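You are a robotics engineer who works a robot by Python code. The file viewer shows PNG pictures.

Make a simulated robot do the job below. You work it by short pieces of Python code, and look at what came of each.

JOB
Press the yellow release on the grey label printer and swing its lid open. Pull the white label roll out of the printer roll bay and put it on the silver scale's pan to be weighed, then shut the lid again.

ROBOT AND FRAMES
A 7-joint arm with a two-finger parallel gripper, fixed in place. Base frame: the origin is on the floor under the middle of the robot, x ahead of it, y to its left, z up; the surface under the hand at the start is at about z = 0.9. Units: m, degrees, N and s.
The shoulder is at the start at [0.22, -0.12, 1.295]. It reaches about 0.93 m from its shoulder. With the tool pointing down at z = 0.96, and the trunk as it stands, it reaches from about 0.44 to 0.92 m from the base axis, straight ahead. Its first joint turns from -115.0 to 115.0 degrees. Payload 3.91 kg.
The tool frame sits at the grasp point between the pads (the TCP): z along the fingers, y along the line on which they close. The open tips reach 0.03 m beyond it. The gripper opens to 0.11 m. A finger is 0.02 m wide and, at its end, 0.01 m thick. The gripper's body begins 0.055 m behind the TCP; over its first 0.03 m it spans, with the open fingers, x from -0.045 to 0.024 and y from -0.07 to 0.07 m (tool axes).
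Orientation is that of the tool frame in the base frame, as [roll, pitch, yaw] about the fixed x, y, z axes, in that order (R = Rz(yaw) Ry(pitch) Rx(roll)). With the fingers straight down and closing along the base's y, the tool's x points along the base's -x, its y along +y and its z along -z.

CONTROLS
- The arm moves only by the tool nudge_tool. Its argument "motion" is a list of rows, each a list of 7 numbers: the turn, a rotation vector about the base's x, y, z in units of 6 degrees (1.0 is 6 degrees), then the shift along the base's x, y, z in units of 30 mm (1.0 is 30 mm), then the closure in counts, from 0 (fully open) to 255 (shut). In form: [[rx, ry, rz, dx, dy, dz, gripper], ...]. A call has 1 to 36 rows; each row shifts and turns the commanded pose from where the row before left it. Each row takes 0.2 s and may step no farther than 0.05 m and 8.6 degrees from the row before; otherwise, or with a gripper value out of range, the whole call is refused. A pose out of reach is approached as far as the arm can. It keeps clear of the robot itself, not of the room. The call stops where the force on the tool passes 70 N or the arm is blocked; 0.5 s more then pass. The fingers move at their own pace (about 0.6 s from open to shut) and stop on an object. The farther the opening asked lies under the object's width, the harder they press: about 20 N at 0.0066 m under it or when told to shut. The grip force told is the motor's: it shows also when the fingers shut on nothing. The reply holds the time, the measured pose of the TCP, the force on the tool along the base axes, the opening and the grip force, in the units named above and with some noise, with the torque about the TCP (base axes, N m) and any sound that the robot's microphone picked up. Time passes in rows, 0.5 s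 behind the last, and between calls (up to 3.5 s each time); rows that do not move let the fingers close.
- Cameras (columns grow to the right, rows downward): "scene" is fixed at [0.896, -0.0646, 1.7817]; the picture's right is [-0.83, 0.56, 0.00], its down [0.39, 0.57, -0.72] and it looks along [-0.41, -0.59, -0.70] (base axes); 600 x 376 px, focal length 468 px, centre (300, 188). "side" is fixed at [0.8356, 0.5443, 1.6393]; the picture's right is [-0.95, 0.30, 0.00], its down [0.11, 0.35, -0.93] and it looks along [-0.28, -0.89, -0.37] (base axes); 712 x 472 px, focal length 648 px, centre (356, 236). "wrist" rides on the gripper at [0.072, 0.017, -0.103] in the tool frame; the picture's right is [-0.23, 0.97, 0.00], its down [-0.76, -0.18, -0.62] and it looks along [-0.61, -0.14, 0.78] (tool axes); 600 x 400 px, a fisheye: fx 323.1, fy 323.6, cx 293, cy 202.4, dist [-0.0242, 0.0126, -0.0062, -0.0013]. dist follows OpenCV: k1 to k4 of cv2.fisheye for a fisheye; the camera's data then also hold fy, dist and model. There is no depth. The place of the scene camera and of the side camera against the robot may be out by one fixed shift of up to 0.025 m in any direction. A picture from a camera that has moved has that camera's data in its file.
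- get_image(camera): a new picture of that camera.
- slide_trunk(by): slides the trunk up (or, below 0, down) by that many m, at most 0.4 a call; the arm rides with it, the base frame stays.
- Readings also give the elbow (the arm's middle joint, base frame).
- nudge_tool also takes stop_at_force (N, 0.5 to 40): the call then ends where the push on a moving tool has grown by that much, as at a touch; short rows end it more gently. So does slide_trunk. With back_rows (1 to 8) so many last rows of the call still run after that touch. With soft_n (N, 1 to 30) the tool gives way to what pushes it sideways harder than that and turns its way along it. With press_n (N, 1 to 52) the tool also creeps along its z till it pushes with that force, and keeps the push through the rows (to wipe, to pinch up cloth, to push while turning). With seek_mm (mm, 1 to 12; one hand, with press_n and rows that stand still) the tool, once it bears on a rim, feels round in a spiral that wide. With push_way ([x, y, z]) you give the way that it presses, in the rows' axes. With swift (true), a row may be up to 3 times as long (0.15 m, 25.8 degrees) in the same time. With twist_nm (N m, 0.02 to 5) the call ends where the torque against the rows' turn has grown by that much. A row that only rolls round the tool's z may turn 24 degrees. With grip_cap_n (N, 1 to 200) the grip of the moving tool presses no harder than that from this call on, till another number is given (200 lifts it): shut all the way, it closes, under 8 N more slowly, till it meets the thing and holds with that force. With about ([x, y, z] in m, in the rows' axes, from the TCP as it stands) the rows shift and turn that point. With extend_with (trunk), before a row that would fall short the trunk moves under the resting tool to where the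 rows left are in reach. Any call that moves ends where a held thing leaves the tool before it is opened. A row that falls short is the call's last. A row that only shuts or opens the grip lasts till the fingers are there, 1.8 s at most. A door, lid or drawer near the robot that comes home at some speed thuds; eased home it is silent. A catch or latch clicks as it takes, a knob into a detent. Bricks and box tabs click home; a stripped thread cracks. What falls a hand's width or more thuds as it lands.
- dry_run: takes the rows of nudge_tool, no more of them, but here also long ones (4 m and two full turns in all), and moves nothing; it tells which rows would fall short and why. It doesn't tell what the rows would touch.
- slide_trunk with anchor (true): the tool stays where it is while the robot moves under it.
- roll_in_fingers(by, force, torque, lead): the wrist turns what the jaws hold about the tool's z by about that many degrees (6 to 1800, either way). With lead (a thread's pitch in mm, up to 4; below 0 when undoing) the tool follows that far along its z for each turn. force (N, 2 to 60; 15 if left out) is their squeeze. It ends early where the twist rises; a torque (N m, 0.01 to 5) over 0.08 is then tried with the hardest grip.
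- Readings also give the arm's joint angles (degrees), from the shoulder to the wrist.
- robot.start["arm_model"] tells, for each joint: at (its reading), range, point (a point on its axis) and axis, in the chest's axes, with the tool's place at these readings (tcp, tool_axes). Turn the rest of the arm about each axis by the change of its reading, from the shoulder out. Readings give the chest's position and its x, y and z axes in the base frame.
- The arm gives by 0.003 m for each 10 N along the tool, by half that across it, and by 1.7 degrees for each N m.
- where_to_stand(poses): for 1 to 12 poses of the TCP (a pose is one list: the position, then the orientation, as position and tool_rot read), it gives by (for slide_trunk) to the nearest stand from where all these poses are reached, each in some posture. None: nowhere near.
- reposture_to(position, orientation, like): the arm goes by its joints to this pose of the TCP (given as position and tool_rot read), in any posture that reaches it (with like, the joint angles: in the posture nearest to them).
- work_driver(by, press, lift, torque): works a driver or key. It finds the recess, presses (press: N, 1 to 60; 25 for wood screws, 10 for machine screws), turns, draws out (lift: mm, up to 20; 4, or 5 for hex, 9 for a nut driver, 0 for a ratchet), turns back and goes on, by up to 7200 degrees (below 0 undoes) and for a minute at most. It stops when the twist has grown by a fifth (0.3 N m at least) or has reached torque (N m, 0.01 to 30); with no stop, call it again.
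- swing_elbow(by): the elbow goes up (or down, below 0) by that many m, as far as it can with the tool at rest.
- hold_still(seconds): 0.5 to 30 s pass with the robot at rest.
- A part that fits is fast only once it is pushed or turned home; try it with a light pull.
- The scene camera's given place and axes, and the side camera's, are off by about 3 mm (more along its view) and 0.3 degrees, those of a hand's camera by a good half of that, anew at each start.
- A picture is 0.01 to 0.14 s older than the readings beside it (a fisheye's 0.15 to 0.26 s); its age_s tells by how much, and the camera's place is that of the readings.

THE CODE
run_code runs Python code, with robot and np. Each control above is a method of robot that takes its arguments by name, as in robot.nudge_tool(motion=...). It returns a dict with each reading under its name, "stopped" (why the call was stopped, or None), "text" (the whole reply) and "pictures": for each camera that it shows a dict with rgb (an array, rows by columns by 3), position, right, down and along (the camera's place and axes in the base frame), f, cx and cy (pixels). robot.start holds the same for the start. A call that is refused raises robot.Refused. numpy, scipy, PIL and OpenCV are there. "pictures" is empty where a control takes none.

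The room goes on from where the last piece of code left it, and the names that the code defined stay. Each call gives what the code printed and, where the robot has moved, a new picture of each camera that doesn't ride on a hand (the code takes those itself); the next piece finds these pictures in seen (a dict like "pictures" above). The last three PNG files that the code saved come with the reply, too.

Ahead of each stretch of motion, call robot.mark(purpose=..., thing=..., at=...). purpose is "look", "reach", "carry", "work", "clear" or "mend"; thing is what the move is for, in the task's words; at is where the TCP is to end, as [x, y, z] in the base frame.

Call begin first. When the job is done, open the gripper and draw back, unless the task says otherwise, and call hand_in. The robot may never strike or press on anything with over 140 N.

Request:
begin()

```text
The code runs in /workdir/runs/start0.
time_s: 0.0
position: [0.1533, -0.5346, 1.3903]
tool_rot: [180.0, 0.1, 180.0]
ft_force: [0.2, -1.0, -0.5]
moment: [-0.03, -0.02, 0.02]
width: 0.1099
finger_force: 0.1
joint angles: [82.2, 7.8, -19.1, 101.2, 2.7, 71.5, -102.0]
elbow: [0.2214, -0.2066, 1.6695]
trunk travel left (down, up): [-0.87, 0.12]
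chest position: [0.2209, -0.0023, 1.295]
chest axes: [[1.0, 0.0, -0.0004], [0.0, 1.0, 0.001], [0.0004, -0.001, 1.0]]
at 0 s; pictures: scene, side
```

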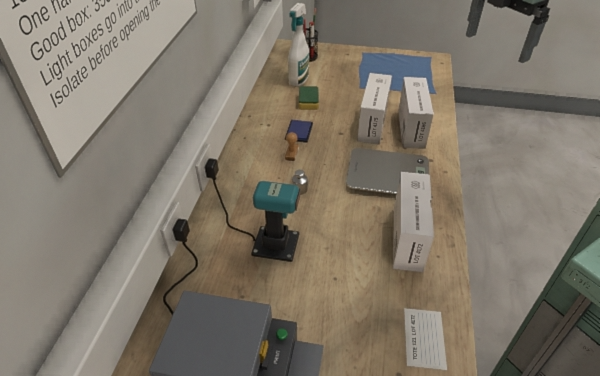

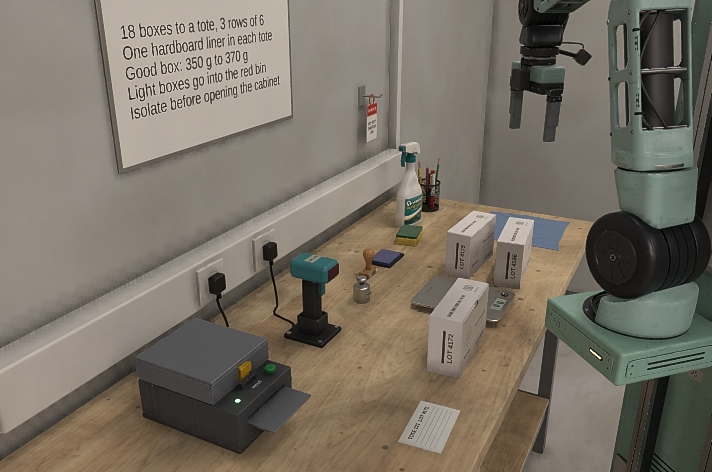

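```python
import numpy as np, cv2
from PIL import Image
s=robot.start
for k,v in s.items():
    if k!='pictures': print(k,':',v)
for k,p in s['pictures'].items():
    print(k,{a:b for a,b in p.items() if a!='rgb'})
w=robot.get_image(camera='wrist')
print(w.keys())
wp=w['pictures']['wrist']
print({a:b for a,b in wp.items() if a!='rgb'})
def save(im,name,box=None,k=1):
    if box: im=im[box[1]:box[3],box[0]:box[2]]
    im=cv2.resize(np.ascontiguousarray(im),None,fx=k,fy=k,interpolation=cv2.INTER_CUBIC)
    Image.fromarray(im).save(name)
save(wp['rgb'],'w.png',k=2)
save(s['pictures']['side']['rgb'],'a.png',(120,300,330,472),5)
save(s['pictures']['scene']['rgb'],'b.png',(130,270,350,376),5)
```

```text
stopped : None
text : time_s: 0.0
position: [0.1533, -0.5346, 1.3903]
tool_rot: [180.0, 0.1, 180.0]
ft_force: [0.2, -1.0, -0.5]
moment: [-0.03, -0.02, 0.02]
width: 0.1099
finger_force: 0.1
joint angles: [82.2, 7.8, -19.1, 101.2, 2.7, 71.5, -102.0]
elbow: [0.2214, -0.2066, 1.6695]
trunk travel left (down, up): [-0.87, 0.12]
chest position: [0.2209, -0.0023, 1.295]
chest axes: [[1.0, 0.0, -0.0004], [0.0, 1.0, 0.001], [0.0004, -0.001, 1.0]]
time_s : 0.0
position : [0.1533, -0.5346, 1.3903]
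tool_rot : [180.0, 0.1, 180.0]
ft_force : [0.2, -1.0, -0.5]
moment : [-0.03, -0.02, 0.02]
width : 0.1099
finger_force : 0.1
joint angles : [82.2, 7.8, -19.1, 101.2, 2.7, 71.5, -102.0]
elbow : [0.2214, -0.2066, 1.6695]
trunk travel left (down, up) : [-0.87, 0.12]
chest position : [0.2209, -0.0023, 1.295]
chest axes : [[1.0, 0.0, -0.0004], [0.0, 1.0, 0.001], [0.0004, -0.001, 1.0]]
arm_model : {'at': [82.16, 7.75, -19.11, 101.22, 2.68, 71.47, -101.97], 'range': [[-112.0, 112.0], [-18.0, 155.0], [-147.0, 147.0], [2.0, 147.0], [-164.0, 164.0], [-115.0, 115.0], [-172.0, 172.0]], 'point': [[-0.0004, -0.1188, -0.0996], [-0.0005, -0.1187, 0.0004], [0.0016, -0.1339, 0.1139], [-0.0011, -0.2063, 0.3738], [-0.0231, -0.3189, 0.3755], [-0.0683, -0.5325, 0.3025], [-0.0683, -0.5325, 0.2325]], 'axis': [[0.0004, -0.001, -1.0], [0.9907, 0.1363, 0.0002], [0.018, -0.1326, 0.991], [0.9803, -0.1926, -0.0436], [-0.1964, -0.9279, -0.317], [0.9783, -0.2073, 0.0008], [0.0005, -0.0011, -1.0]], 'slides': [False, False, False, False, False, False, False], 'tcp': [-0.0682, -0.5327, 0.0975], 'tool_axes': [[-1.0, 0.0, -0.0005], [0.0, 1.0, -0.0011], [0.0005, -0.0011, -1.0]]}
scene {'position': array([ 0.896 , -0.0646,  1.7817]), 'right': array([-0.8255,  0.5645,  0.    ]), 'down': array([ 0.3929,  0.5746, -0.718 ]), 'along': array([-0.4053, -0.5927, -0.6961]), 'f': 468.0, 'cx': 300.0, 'cy': 188.0, 'age_s': 0.02}
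wrist {'position': array([ 0.0799, -0.5197,  1.4939]), 'right': array([0.2269, 0.9739, 0.0014]), 'down': array([ 0.7622, -0.1785,  0.6222]), 'along': array([ 0.6063, -0.1401, -0.7829]), 'f': 323.1, 'cx': 293.0, 'cy': 202.4, 'fy': 323.6, 'dist': array([-0.0242,  0.0126, -0.0062, -0.0013]), 'model': 'fisheye', 'age_s': 0.185}
side {'position': array([0.8356, 0.5443, 1.6393]), 'right': array([-0.9529,  0.3032,  0.    ]), 'down': array([ 0.1121,  0.3525, -0.9291]), 'along': array([-0.2817, -0.8854, -0.3699]), 'f': 648.4, 'cx': 356.0, 'cy': 236.0, 'age_s': 0.018}
dict_keys(['stopped', 'text', 'taken', 'pictures'])
{'position': array([ 0.0799, -0.5197,  1.4939]), 'right': array([0.2269, 0.9739, 0.0014]), 'down': array([ 0.7622, -0.1785,  0.6222]), 'along': array([ 0.6063, -0.1401, -0.7829]), 'f': 323.1, 'cx': 293.0, 'cy': 202.4, 'fy': 323.6, 'dist': array([-0.0242,  0.0126, -0.0062, -0.0013]), 'model': 'fisheye', 'age_s': 0.185}
at 0 s; pictures: w.png, a.png, b.png
```

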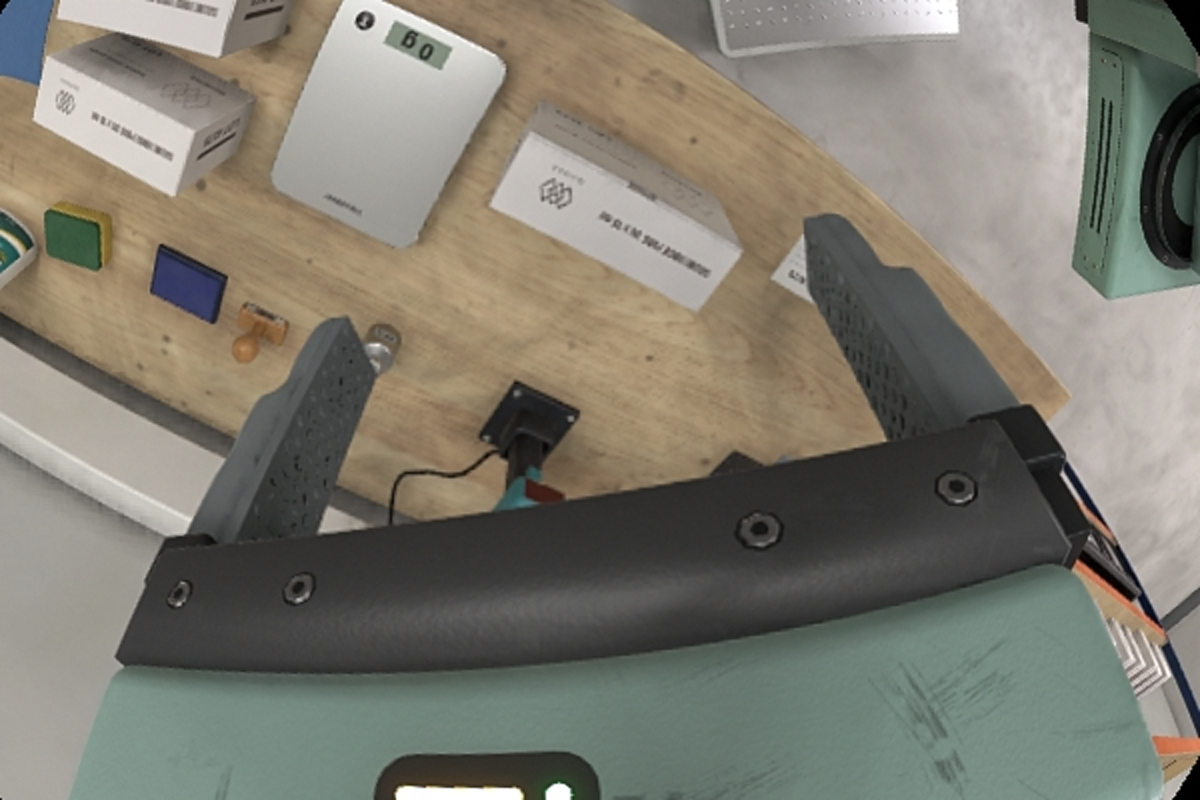

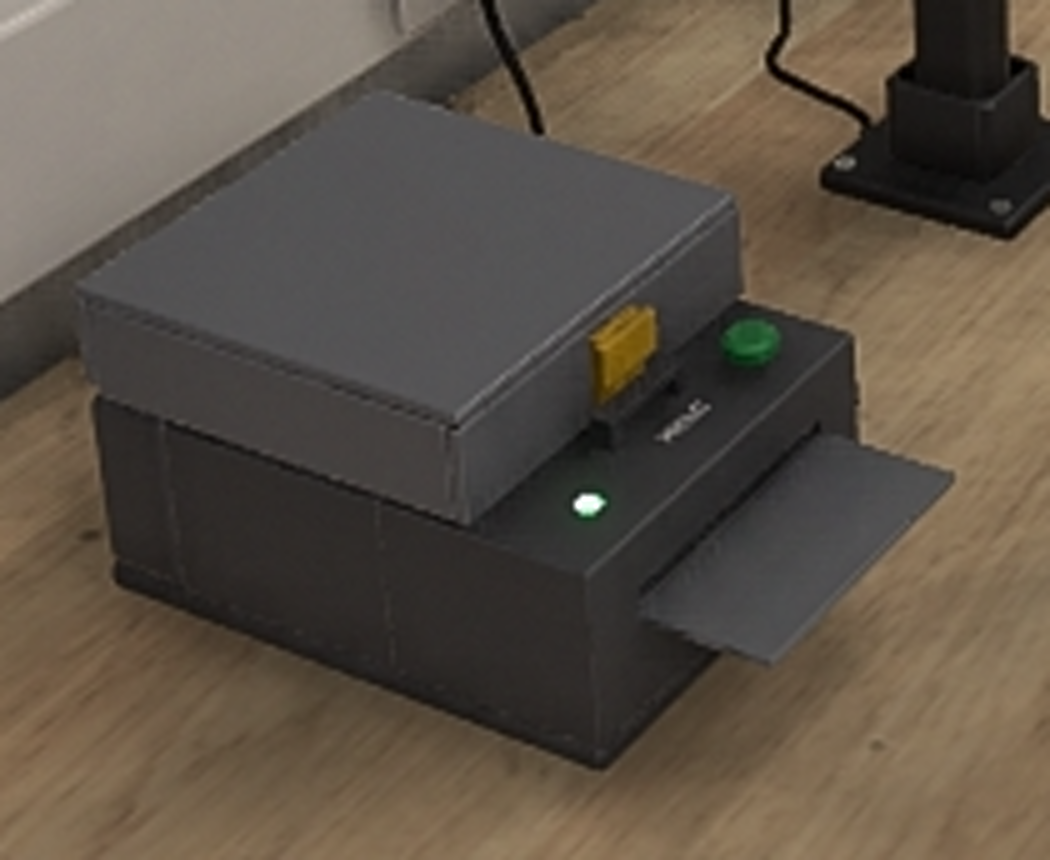

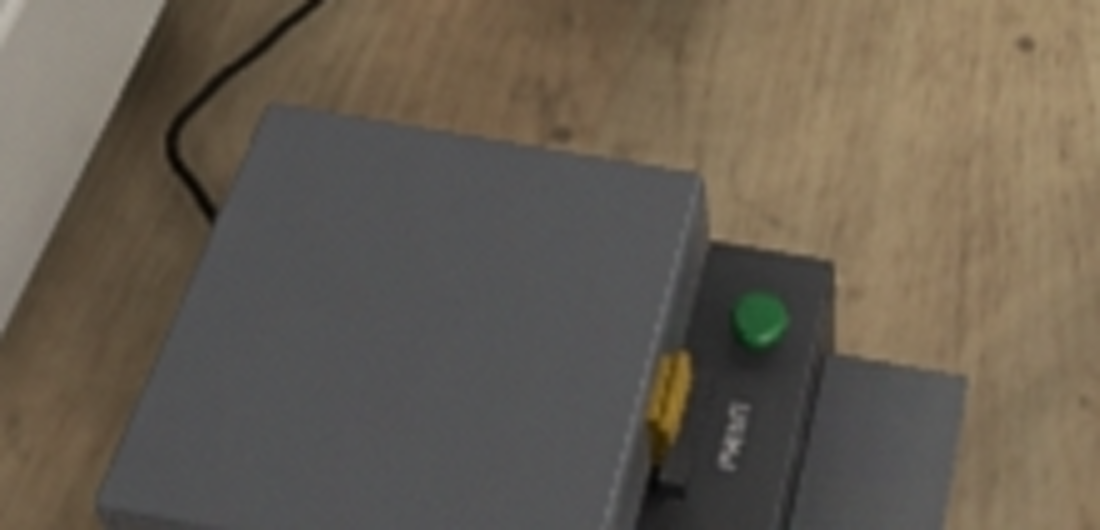

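```python
from scipy.spatial.transform import Rotation as Rot
np.set_printoptions(precision=4,suppress=True)
def ray(p,u,v):
    if p.get('model')=='fisheye':
        K=np.array([[p['f'],0,p['cx']],[0,p['fy'],p['cy']],[0,0,1.]])
        x,y=cv2.fisheye.undistortPoints(np.array([[[u,v]]],float),K,np.array(p['dist'],float)).ravel()
    else:
        x=(u-p['cx'])/p['f'];y=(v-p['cy'])/p['f']
    d=np.array(p['along'])+x*np.array(p['right'])+y*np.array(p['down'])
    return np.array(p['position']),d/np.linalg.norm(d)
def proj(p,P):
    d=np.array(P,float)-p['position']
    c=np.array([d@p['right'],d@p['down'],d@p['along']])
    if p.get('model')=='fisheye':
        r=np.hypot(c[0],c[1]);th=np.arctan2(r,c[2]);k=p['dist']
        td=th*(1+k[0]*th**2+k[1]*th**4+k[2]*th**6+k[3]*th**8)
        return np.array([p['cx']+p['f']*td*c[0]/r,p['cy']+p['fy']*td*c[1]/r])
    return np.array([p['cx']+p['f']*c[0]/c[2],p['cy']+p['f']*c[1]/c[2]])
def tri(*rays):
    A=np.zeros((3,3));b=np.zeros(3)
    for o,d in rays:
        M=np.eye(3)-np.outer(d,d);A+=M;b+=M@o
    P=np.linalg.solve(A,b)
    return P,[round(float(np.linalg.norm(np.cross(P-o,d))),4) for o,d in rays]
def onz(p,u,v,z):
    o,d=ray(p,u,v);return o+d*(z-o[2])/d[2]
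def avg(cam,n=8):
    ps=[robot.get_image(camera=cam)['pictures'][cam] for i in range(n)]
    p=dict(ps[-1]);p['rgb']=np.mean([q['rgb'] for q in ps],0).round().astype(np.uint8);return p
sc0=avg('scene');sd0=avg('side');w0=avg('wrist',4)
def A(x,y):return ray(sd0,120+(x+.5)/5-.5,300+(y+.5)/5-.5)
def B(x,y):return ray(sc0,130+(x+.5)/5-.5,270+(y+.5)/5-.5)
for n,a,b in [('lid back far',(378,92),(272,103)),('lid front far',(733,193),(700,175)),('lid back near',(80,288),(100,505)),('green',(750,335),(762,317)),('body front far',(853,335),(833,262)),('tray far tip',(953,473),(967,377)),('yellow far top',(650,308),(685,353)),('yellow near top',(598,342),(657,428)),('print',(683,420),(735,435))]:
    print(n,*tri(A(*a),B(*b)))
save(sd0['rgb'],'a.png',(205,335,305,425),10)
save(sc0['rgb'],'b.png',(235,310,325,376),10)
save(sd0['rgb'],'c.png',None,2)
```

```text
lid back far [ 0.7958 -0.5986  1.0314] [0.0009, 0.0009]
lid front far [ 0.6795 -0.4808  1.0324] [0.0008, 0.0008]
lid back near [ 0.9062 -0.4871  1.0316] [0.0, 0.0]
green [ 0.6832 -0.4351  1.0014] [0.0011, 0.0011]
body front far [ 0.6446 -0.4459  0.9869] [0.0007, 0.0007]
tray far tip [ 0.6216 -0.3909  0.9599] [0.001, 0.001]
yellow far top [ 0.7185 -0.4284  1.0233] [0.0008, 0.0008]
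yellow near top [ 0.74   -0.4098  1.025 ] [0.0002, 0.0002]
print [ 0.7123 -0.4078  0.9897] [0.0009, 0.0009]
at 0 s; pictures: a.png, b.png, c.png
```

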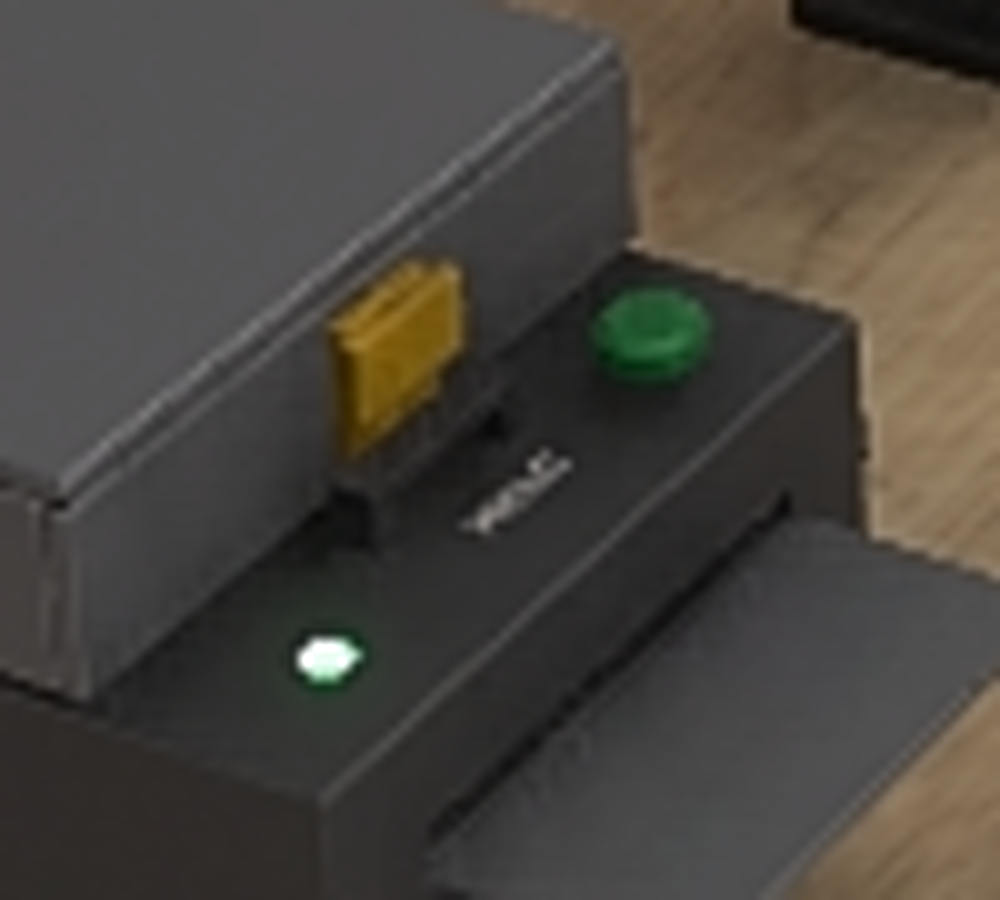

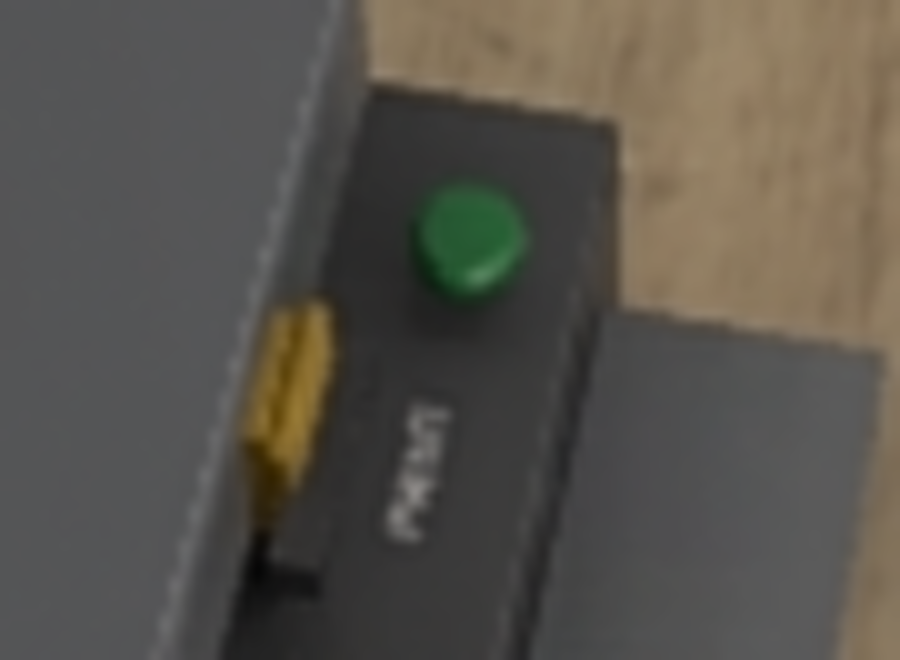

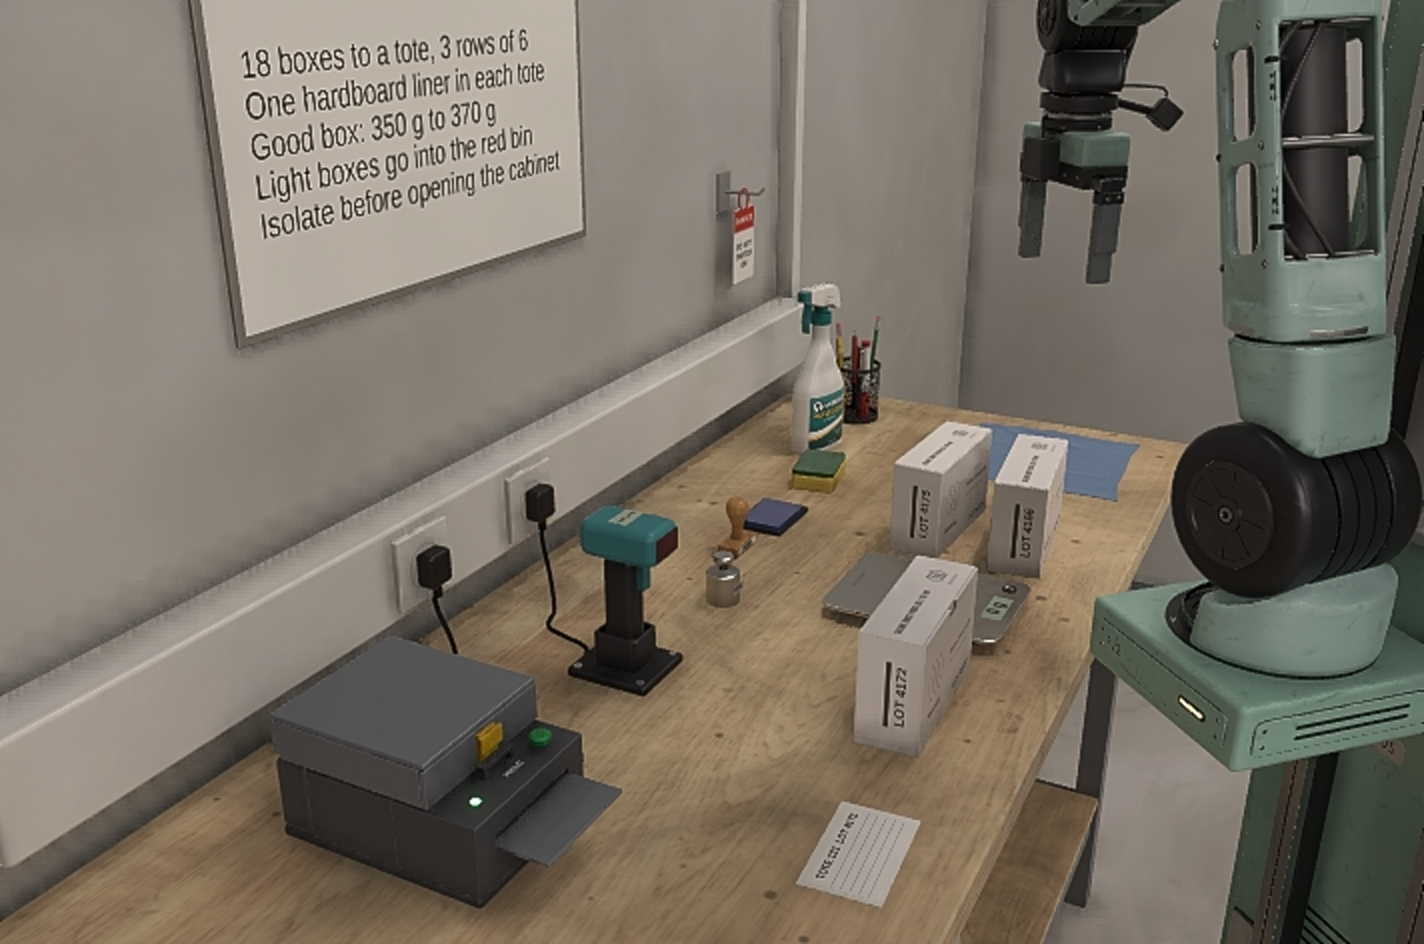

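```python
def overlay(p,pts,name,box,k,lines=None):
    im=p['rgb'][box[1]:box[3],box[0]:box[2]]
    im=cv2.resize(np.ascontiguousarray(im),None,fx=k,fy=k,interpolation=cv2.INTER_CUBIC)
    f=lambda P:tuple(int(round(t)) for t in ((proj(p,P)-np.array(box[:2])+.5)*k-.5))
    for P in pts: cv2.circle(im,f(P),3,(255,0,0),-1)
    for a,b in (lines or []):
        a=np.array(a);b=np.array(b)
        for t in range(10): cv2.line(im,f(a+(b-a)*t/10),f(a+(b-a)*(t+1)/10),(0,255,255),1)
    Image.fromarray(im).save(name)
T=np.array(s['position'])
pts=[T+[dx,sy*dy,-.03] for dx in(-.01,.01) for sy in(-1,1) for dy in (.055,.065)]
overlay(sd0,pts,'a.png',(495,60,595,160),10)
overlay(sc0,pts,'b.png',(455,0,575,80),10)
```

```text
at 0 s; pictures: a.png, b.png
```

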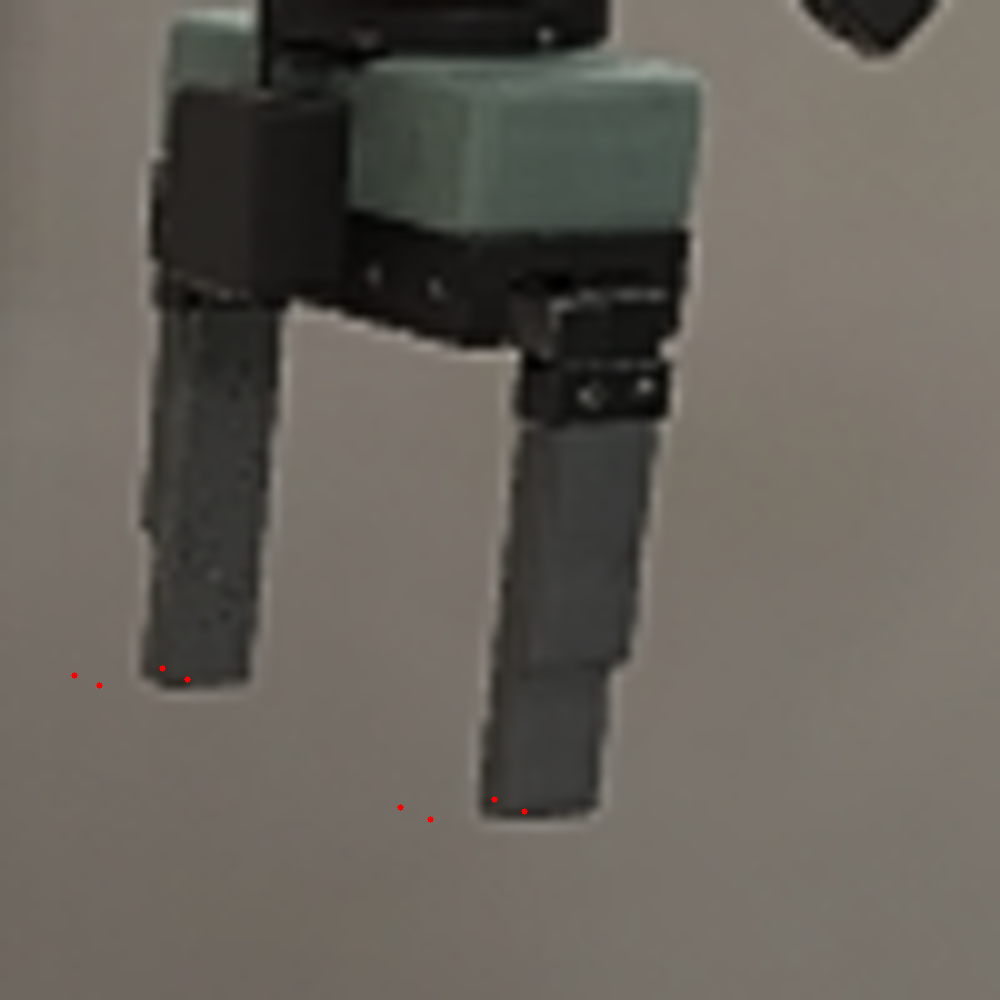

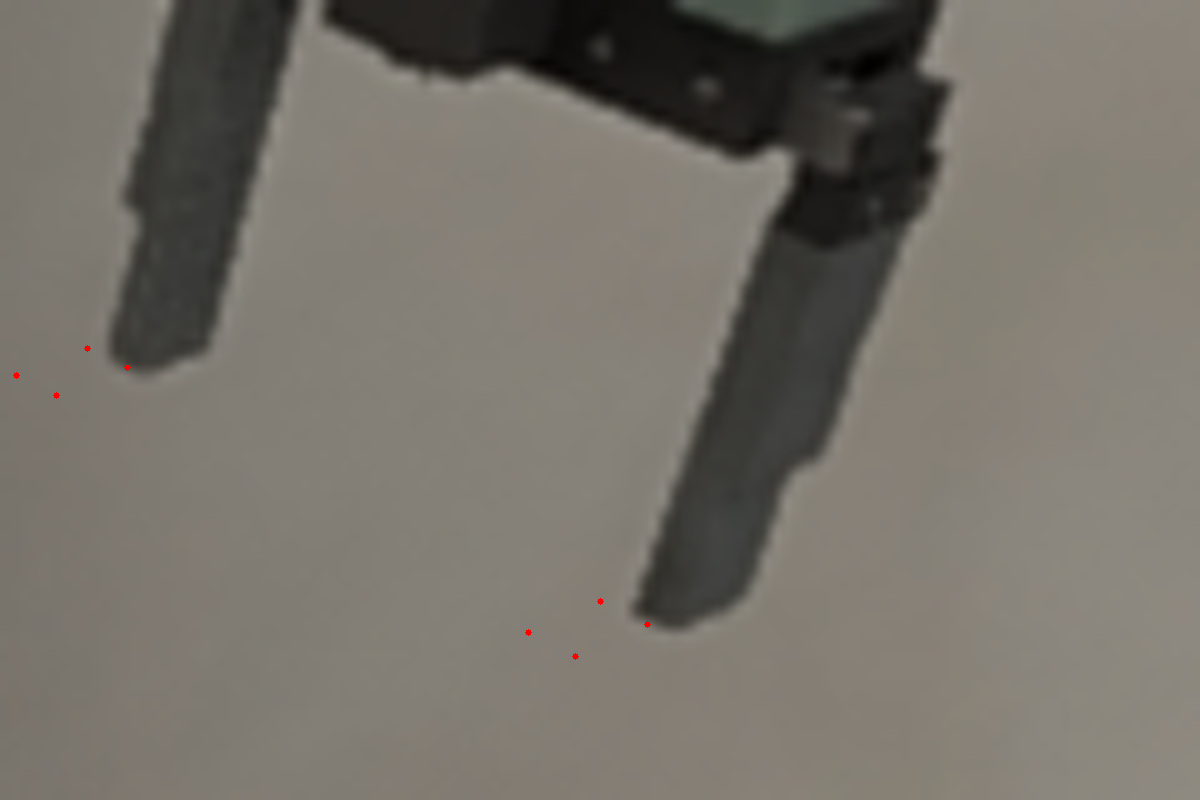

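```python
def px(box,k,x,y): return box[0]+(x+.5)/k-.5, box[1]+(y+.5)/k-.5
P1=tri(ray(sd0,*px((495,60),10,197,680)),ray(sc0,*px((455,0),10,160,352)))
P2=tri(ray(sd0,*px((495,60),10,540,810)),ray(sc0,*px((455,0),10,692,604)))
print(P1,P2)
d1=T+[0,-.06,-.03]-P1[0];d2=T+[0,.06,-.03]-P2[0];print(d1,d2)
SH=(d1+d2)/2
def fix(p):
    q=dict(p);q['position']=np.array(p['position'])+SH;return q
sc=fix(sc0);sd=fix(sd0)
save(sc0['rgb'],'a.png',(240,130,460,280),6)
save(sd0['rgb'],'b.png',(270,240,530,390),5)
save(w0['rgb'],'c.png',(100,0,400,260),4)
```

```text
(array([ 0.1425, -0.5849,  1.3629]), [0.0024, 0.0024]) (array([ 0.1421, -0.4645,  1.3637]), [0.0025, 0.0025])
[ 0.0108 -0.0097 -0.0026] [ 0.0112 -0.0101 -0.0034]
at 0 s; pictures: a.png, b.png, c.png
```

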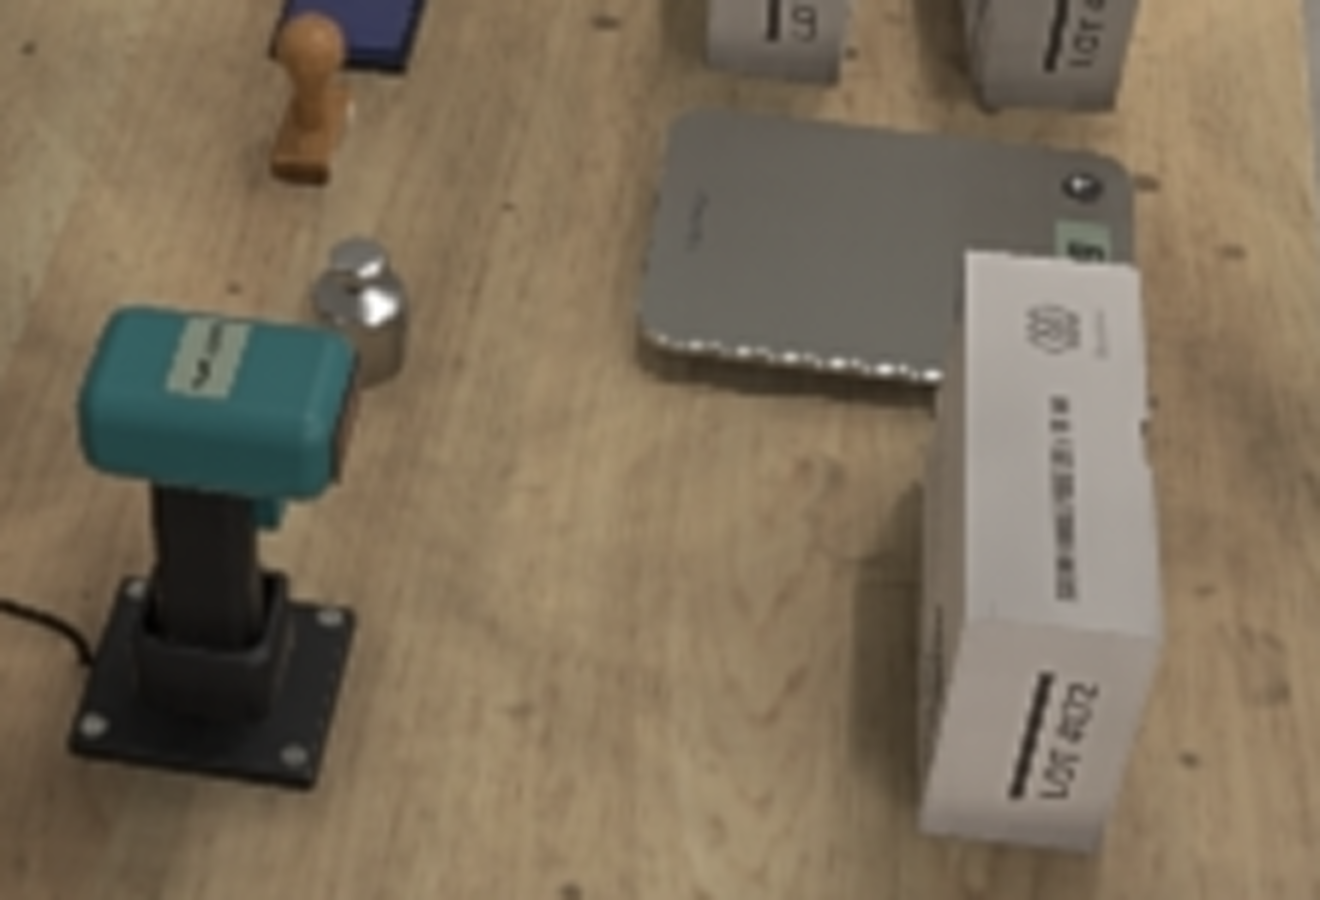

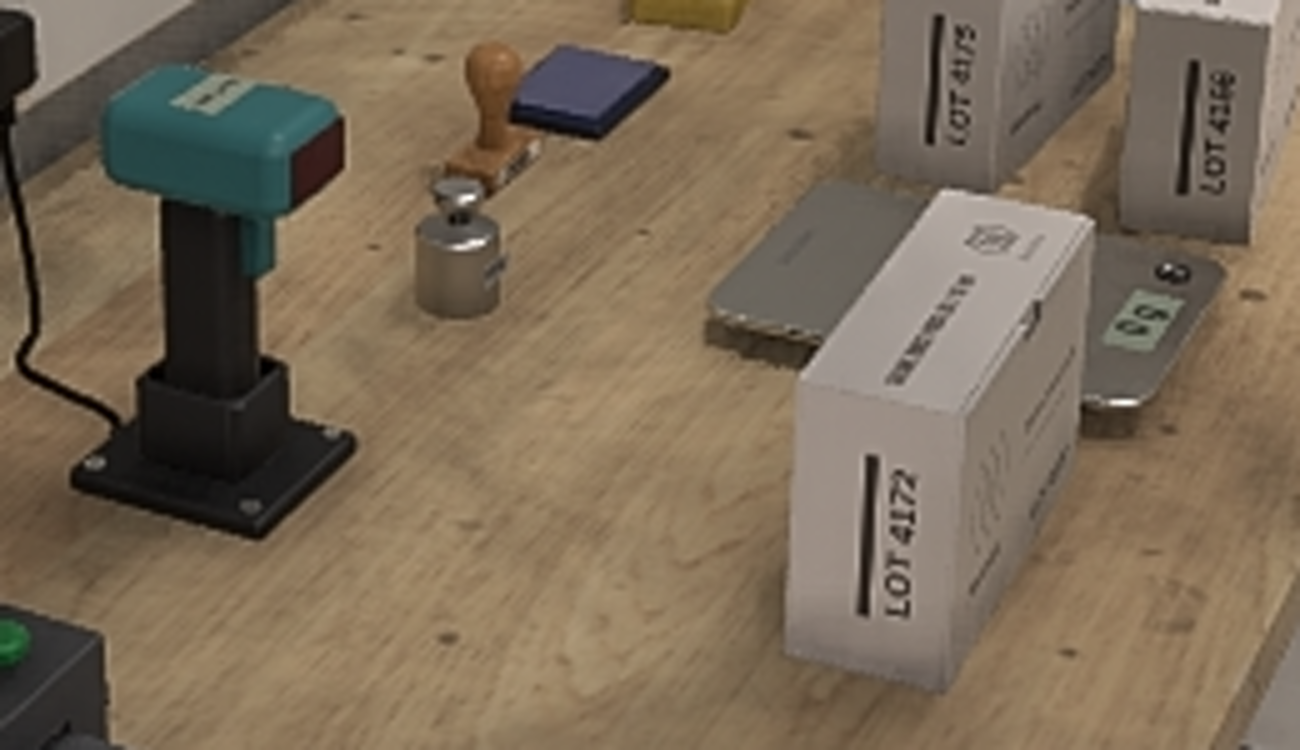

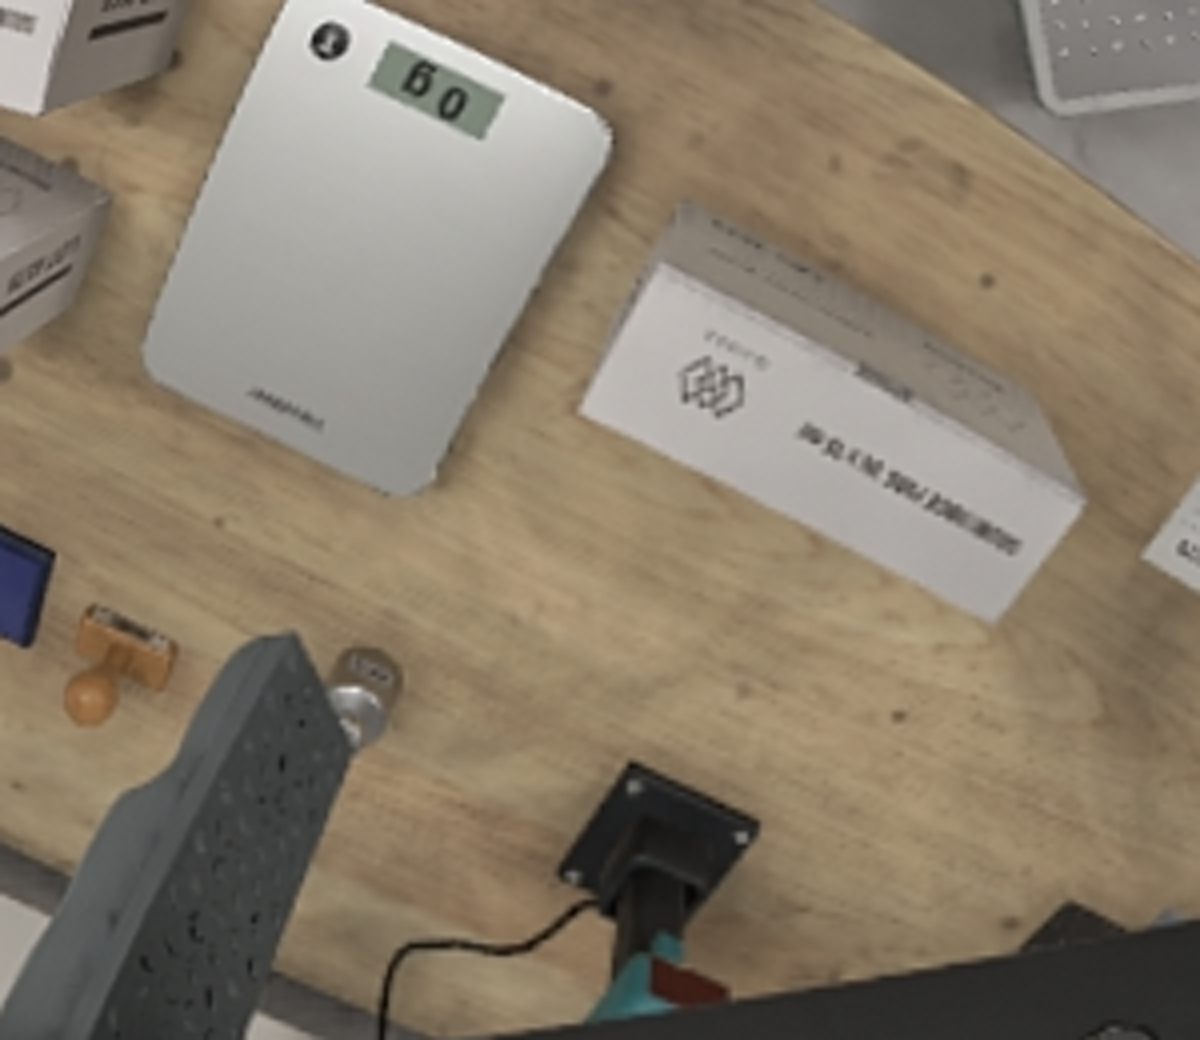

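```python
a=lambda x,y:ray(sc,*px((240,130),6,x,y))
b=lambda x,y:ray(sd,*px((270,240),5,x,y))
c=lambda x,y:ray(w0,*px((100,0),4,x,y))
corr=[('tare',(1081,186),(1172,273),(329,41)),('screw1',(329,617),(332,433),(635,787)),('screw2',(293,755),(250,506),(741,836)),('knot',(1189,760),(1068,652),(987,281)),('knot2',(570,891),(448,638),(898,716)),('box1',(966,252),(943,190),(580,411)),('box2',(1138,265),(1092,218),(662,263)),('box3',(1162,638),(963,415),(1085,502)),('box4',(966,618),(800,376),(995,622)),('knot3',(508,207),(643,232),(220,521))]
for n,p,q,r in corr:
    print(n,tri(a(*p),b(*q)),tri(a(*p),b(*q),c(*r)))
print('scanner top',tri(a(208,358),b(213,94)))
for n,(x,y) in dict(c1=(132,378),c2=(420,510),c3=(625,118),c4=(300,-35),disp=(437,90),logo=(287,408)).items():
    print(n,onz(w0,*px((100,0),4,x,y),0.918))
def A(x,y):return px((120,300),5,x,y)
zt=1.029
for n,q,z in [('lid BF',(378,92),zt),('lid FF',(733,193),zt),('lid BN',(80,288),zt),('lid FN',(455,418),zt),('body FN top',(587,574),.985),('body FF top',(853,335),.985),('body FN bot',(600,768),.9),('body BN bot',(117,582),.9),('tray',(770,660),.957),('tray',(953,473),.957)]:
    print(n,onz(sd,*A(*q),z))
```

```text
tare (array([ 0.072 , -0.7051,  0.9215]), [0.0023, 0.0023]) (array([ 0.0635, -0.7147,  0.9139]), [0.0037, 0.0037, 0.0016])
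screw1 (array([ 0.5026, -0.6911,  0.9134]), [0.001, 0.001]) (array([ 0.4996, -0.6975,  0.9076]), [0.002, 0.0023, 0.0009])
screw2 (array([ 0.5533, -0.6409,  0.9138]), [0.0013, 0.0013]) (array([ 0.5501, -0.6477,  0.9069]), [0.0021, 0.0031, 0.0014])
knot (array([ 0.2636, -0.4486,  0.9038]), [0.0018, 0.0018]) (array([ 0.2571, -0.4555,  0.8957]), [0.0035, 0.0035, 0.0016])
knot2 (array([ 0.4975, -0.5376,  0.9009]), [0.0014, 0.0014]) (array([ 0.4944, -0.5428,  0.895 ]), [0.0022, 0.0026, 0.0011])
box1 (array([ 0.241 , -0.6247,  1.0266]), [0.002, 0.002]) (array([ 0.2361, -0.6312,  1.0217]), [0.003, 0.0027, 0.0012])
box2 (array([ 0.1916, -0.5799,  1.0271]), [0.0028, 0.0028]) (array([ 0.1866, -0.5852,  1.0225]), [0.0032, 0.0036, 0.001])
box3 (array([ 0.3239, -0.438 ,  1.0281]), [0.0017, 0.0017]) (array([ 0.319 , -0.4436,  1.0223]), [0.003, 0.0029, 0.0013])
box4 (array([ 0.3725, -0.4832,  1.0286]), [0.0004, 0.0004]) (array([ 0.3679, -0.4888,  1.0228]), [0.0022, 0.0026, 0.0013])
knot3 (array([ 0.2871, -0.8616,  0.9022]), [0.0019, 0.0019]) (array([ 0.2812, -0.8718,  0.8949]), [0.0032, 0.0032, 0.0013])
scanner top (array([ 0.5523, -0.692 ,  1.0853]), [0.0015, 0.0015])
c1 [ 0.1831 -0.8729  0.918 ]
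c2 [ 0.2987 -0.7512  0.918 ]
c3 [ 0.1391 -0.5986  0.918 ]
c4 [ 0.0232 -0.7165  0.918 ]
disp [ 0.1018 -0.6746  0.918 ]
logo [ 0.2262 -0.7977  0.918 ]
lid BF [ 0.8077 -0.6069  1.029 ]
lid FF [ 0.6913 -0.491   1.029 ]
lid BN [ 0.9172 -0.4963  1.029 ]
lid FN [ 0.8021 -0.3787  1.029 ]
body FN top [ 0.7675 -0.3444  0.985 ]
body FF top [ 0.6567 -0.4538  0.985 ]
body FN bot [ 0.7676 -0.3539  0.9   ]
body BN bot [ 0.9198 -0.506   0.9   ]
tray [ 0.7141 -0.3198  0.957 ]
tray [ 0.6336 -0.4002  0.957 ]
at 0 s; pictures: none, as the robot has not moved
```

```python
from scipy.spatial.transform import Slerp
from scipy.interpolate import CubicSpline
UP=np.array([0,0,1.]);bv=np.array([1,-1,0])/2**.5;tv=np.array([1,1,0])/2**.5
O=np.array([0.7455,-0.437,0])
def PP(b,t,z): return O+b*bv+t*tv+z*UP
def toP(P): d=np.array(P)-O; return np.array([d@bv,d@tv,d[2]])
def Rt(th,b=bv):
    th=np.radians(th);z=np.sin(th)*b-np.cos(th)*UP;x=-np.cos(th)*b-np.sin(th)*UP
    return Rot.from_matrix(np.c_[x,np.cross(z,x),z])
last=robot.start;G=0
def cur(): return np.array(last['position']),Rot.from_euler('xyz',last['tool_rot'],degrees=True)
def rows_from(poses,start=None):
    p,R=start or cur();rows=[]
    for q,S,g in poses:
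        rows.append([*(np.degrees((S*R.inv()).as_rotvec())/6),*((np.array(q)-p)/.03),int(round(g))]);p,R=np.array(q),S
    return [[float(x) for x in r] for r in rows]
def path(wps,v=.04,w=7.,ease=True,start=None):
    p,R=start or cur()
    P=[p]+[np.array(x[0],float) for x in wps];Rs=[R]+[x[1] for x in wps];gs=[G]+[x[2] for x in wps]
    d=[max(np.linalg.norm(P[i+1]-P[i])/v,np.degrees((Rs[i+1]*Rs[i].inv()).magnitude())/w,1e-3) for i in range(len(wps))]
    t=np.r_[0,np.cumsum(d)]
    from scipy.interpolate import PchipInterpolator
    cs=PchipInterpolator(t,np.array(P));sl=Slerp(t,Rot.concatenate(Rs))
    n=max(1,int(np.ceil(t[-1]+(1.4 if ease else 0))))
    wt=np.ones(n)
    if ease and n>=3: wt[0]=wt[-1]=.45
    if ease and n>=6: wt[1]=wt[-2]=.85
    ts=np.minimum(np.cumsum(wt)/wt.sum()*t[-1],t[-1])
    return [(cs(x),sl(x),np.interp(x,t,gs)) for x in ts]
def show(r):
    p,R=np.array(r['position']),Rot.from_euler('xyz',r['tool_rot'],degrees=True)
    print(r['text']);f=np.array(r['ft_force'])
    print('P-frame tcp',toP(p),'tip',toP(p+R.apply([0,0,.03])),'F(b,t,z)',np.array([f@bv,f@tv,f[2]]))
def go(poses,**kw):
    global last,G
    rows=rows_from(poses)
    r=robot.nudge_tool(motion=rows,**kw);last=r;G=rows[-1][6];show(r);return r
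def tcp_for_tip(tip,R,off=(0,0,.03)): return np.array(tip)-R.apply(off)
W1=(PP(-.135,0,1.14),Rt(42),0)
ps=path([W1]);print(len(ps))
print(robot.dry_run(motion=rows_from(ps))['text'])
seq=[W1,(tcp_for_tip(PP(-.01,0,1.015),Rt(65)),Rt(65),255),(tcp_for_tip(PP(.01,0,1.0),Rt(75)),Rt(75),255),(tcp_for_tip(PP(.06,0,1.10),Rt(70)),Rt(70),255),(tcp_for_tip(PP(.2,0,1.15),Rt(60)),Rt(60),255),(PP(.05,0,1.15),Rt(10),255),(PP(.08,0,.96),Rt(0),255)]
print(robot.dry_run(motion=rows_from(seq))['text'])
```

```text
17
every row is in reach
every row is in reach
at 0 s; pictures: scene, side
```

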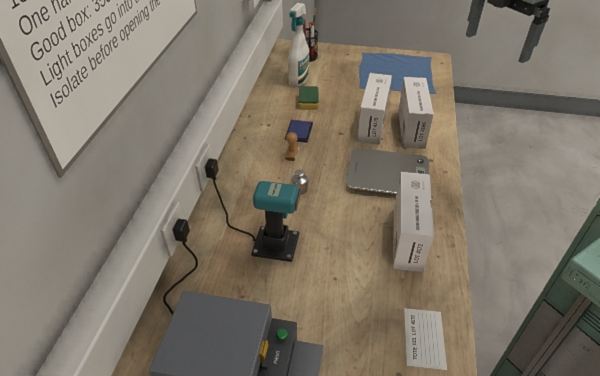

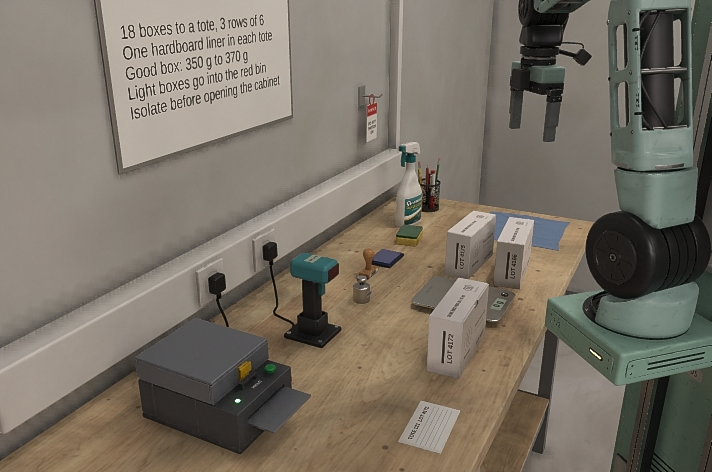

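```python
W1=(PP(-.105,0,1.10),Rt(42),0)
robot.mark(purpose='reach',thing='yellow release on the label printer',at=[float(x) for x in W1[0]])
mid=Slerp([0,1],Rot.concatenate([cur()[1],Rt(42)]))(.5)
r=go(path([([.44,-.485,1.275],mid,0),W1]))
w1=avg('wrist',6);save(w1['rgb'],'w.png',None,2)
```

```text
time_s: 4.8
position: [0.6709, -0.3635, 1.1034]
tool_rot: [-180.0, 41.8, 135.2]
ft_force: [-0.7, -1.1, -0.3]
moment: [-0.04, 0.01, 0.02]
width: 0.1099
finger_force: 0.0
joint angles: [44.8, 40.7, 26.3, 128.4, 44.4, -39.0, -33.5]
elbow: [0.4266, -0.3002, 1.5632]
joints allow a turn about the tool's z of: [270.0, -300.0]
trunk travel left (down, up): [-0.87, 0.12]
chest position: [0.2211, 0.0004, 1.2942]
chest axes: [[1.0, 0.0001, -0.0009], [-0.0001, 1.0, 0.0009], [0.0009, -0.0009, 1.0]]
P-frame tcp [-0.1047 -0.0008  1.1034] tip [-0.0847 -0.0007  1.081 ] F(b,t,z) [ 0.2828 -1.2728 -0.3   ]
at 5 s; pictures: scene, side, w.png
```

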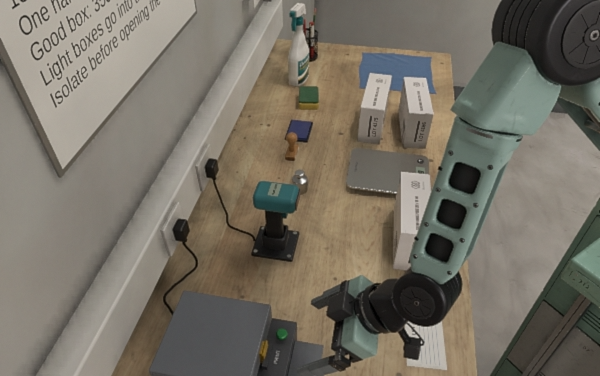

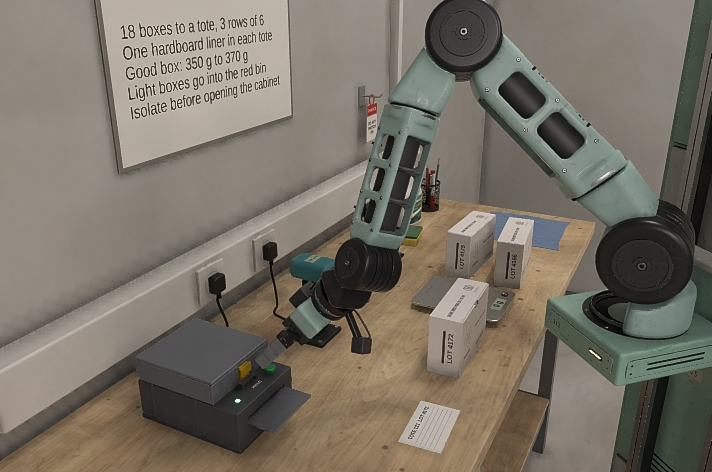

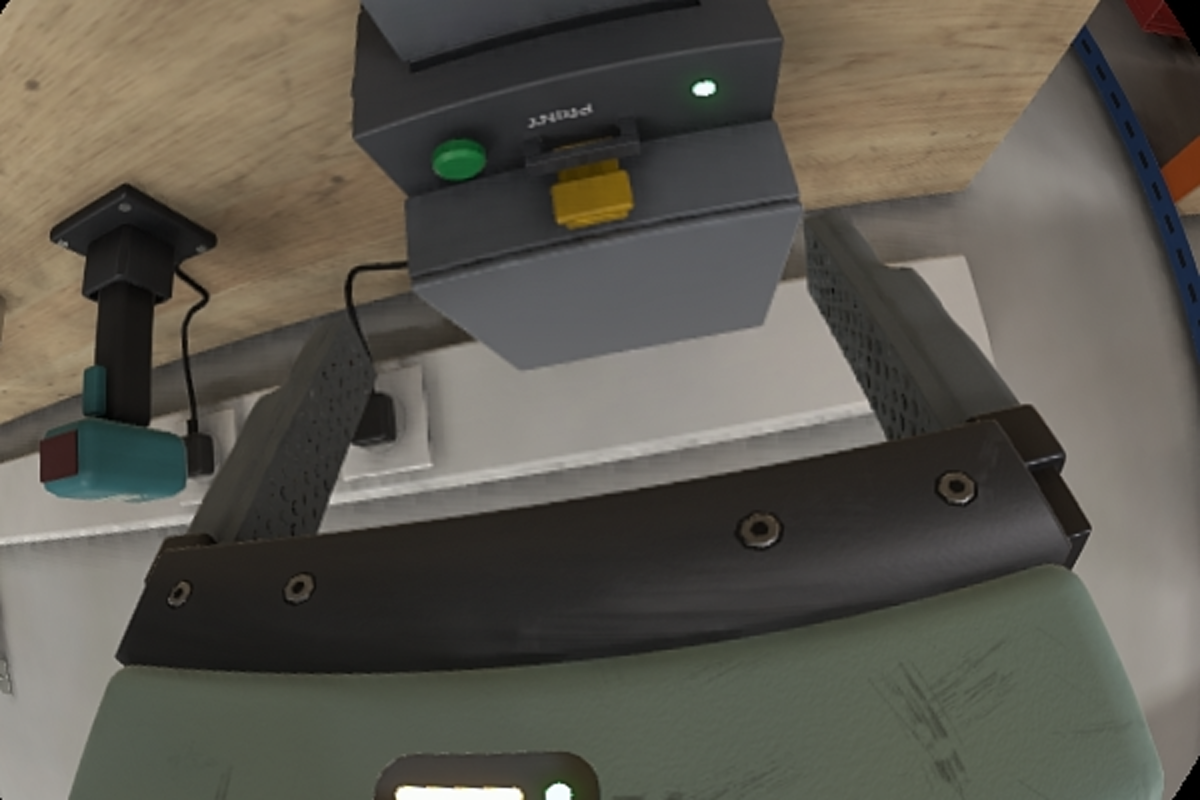

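```python
w1=avg('wrist',16)
def rect(p,center,fov,size=(1000,800)):
    al=np.array(center)-p['position'];al/=np.linalg.norm(al)
    ri=np.cross(al,UP);ri/=np.linalg.norm(ri);dn=np.cross(al,ri)
    f=size[0]/2/np.tan(np.radians(fov/2))
    u,v=np.meshgrid(np.arange(size[0]),np.arange(size[1]))
    d=al+((u-size[0]/2)/f)[...,None]*ri+((v-size[1]/2)/f)[...,None]*dn
    X,Y,Z=d@p['right'],d@p['down'],d@p['along']
    if p.get('model')=='fisheye':
        r=np.hypot(X,Y)+1e-12;th=np.arctan2(r,Z);k=p['dist'];td=th*(1+k[0]*th**2+k[1]*th**4+k[2]*th**6+k[3]*th**8)
        mx,my=p['cx']+p['f']*td*X/r,p['cy']+p['fy']*td*Y/r
    else: mx,my=p['cx']+p['f']*X/Z,p['cy']+p['f']*Y/Z
    im=cv2.remap(p['rgb'],mx.astype(np.float32),my.astype(np.float32),cv2.INTER_CUBIC)
    return dict(rgb=im,position=p['position'],right=ri,down=dn,along=al,f=f,cx=size[0]/2,cy=size[1]/2)
def gam(im,g=.65): return (255*(im/255.)**g).astype(np.uint8)
v1=rect(w1,PP(0,0,1.0),22);save(gam(v1['rgb']),'a.png')
v1b=rect(w1,PP(0,0,1.0),50);save(gam(v1b['rgb']),'b.png')
vs=rect(sd,PP(0,0,1.0),5);save(gam(vs['rgb']),'c.png')
print(toP(w1['position']))
```

```text
[-0.2283  0.0169  1.1317]
at 5 s; pictures: a.png, b.png, c.png
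```

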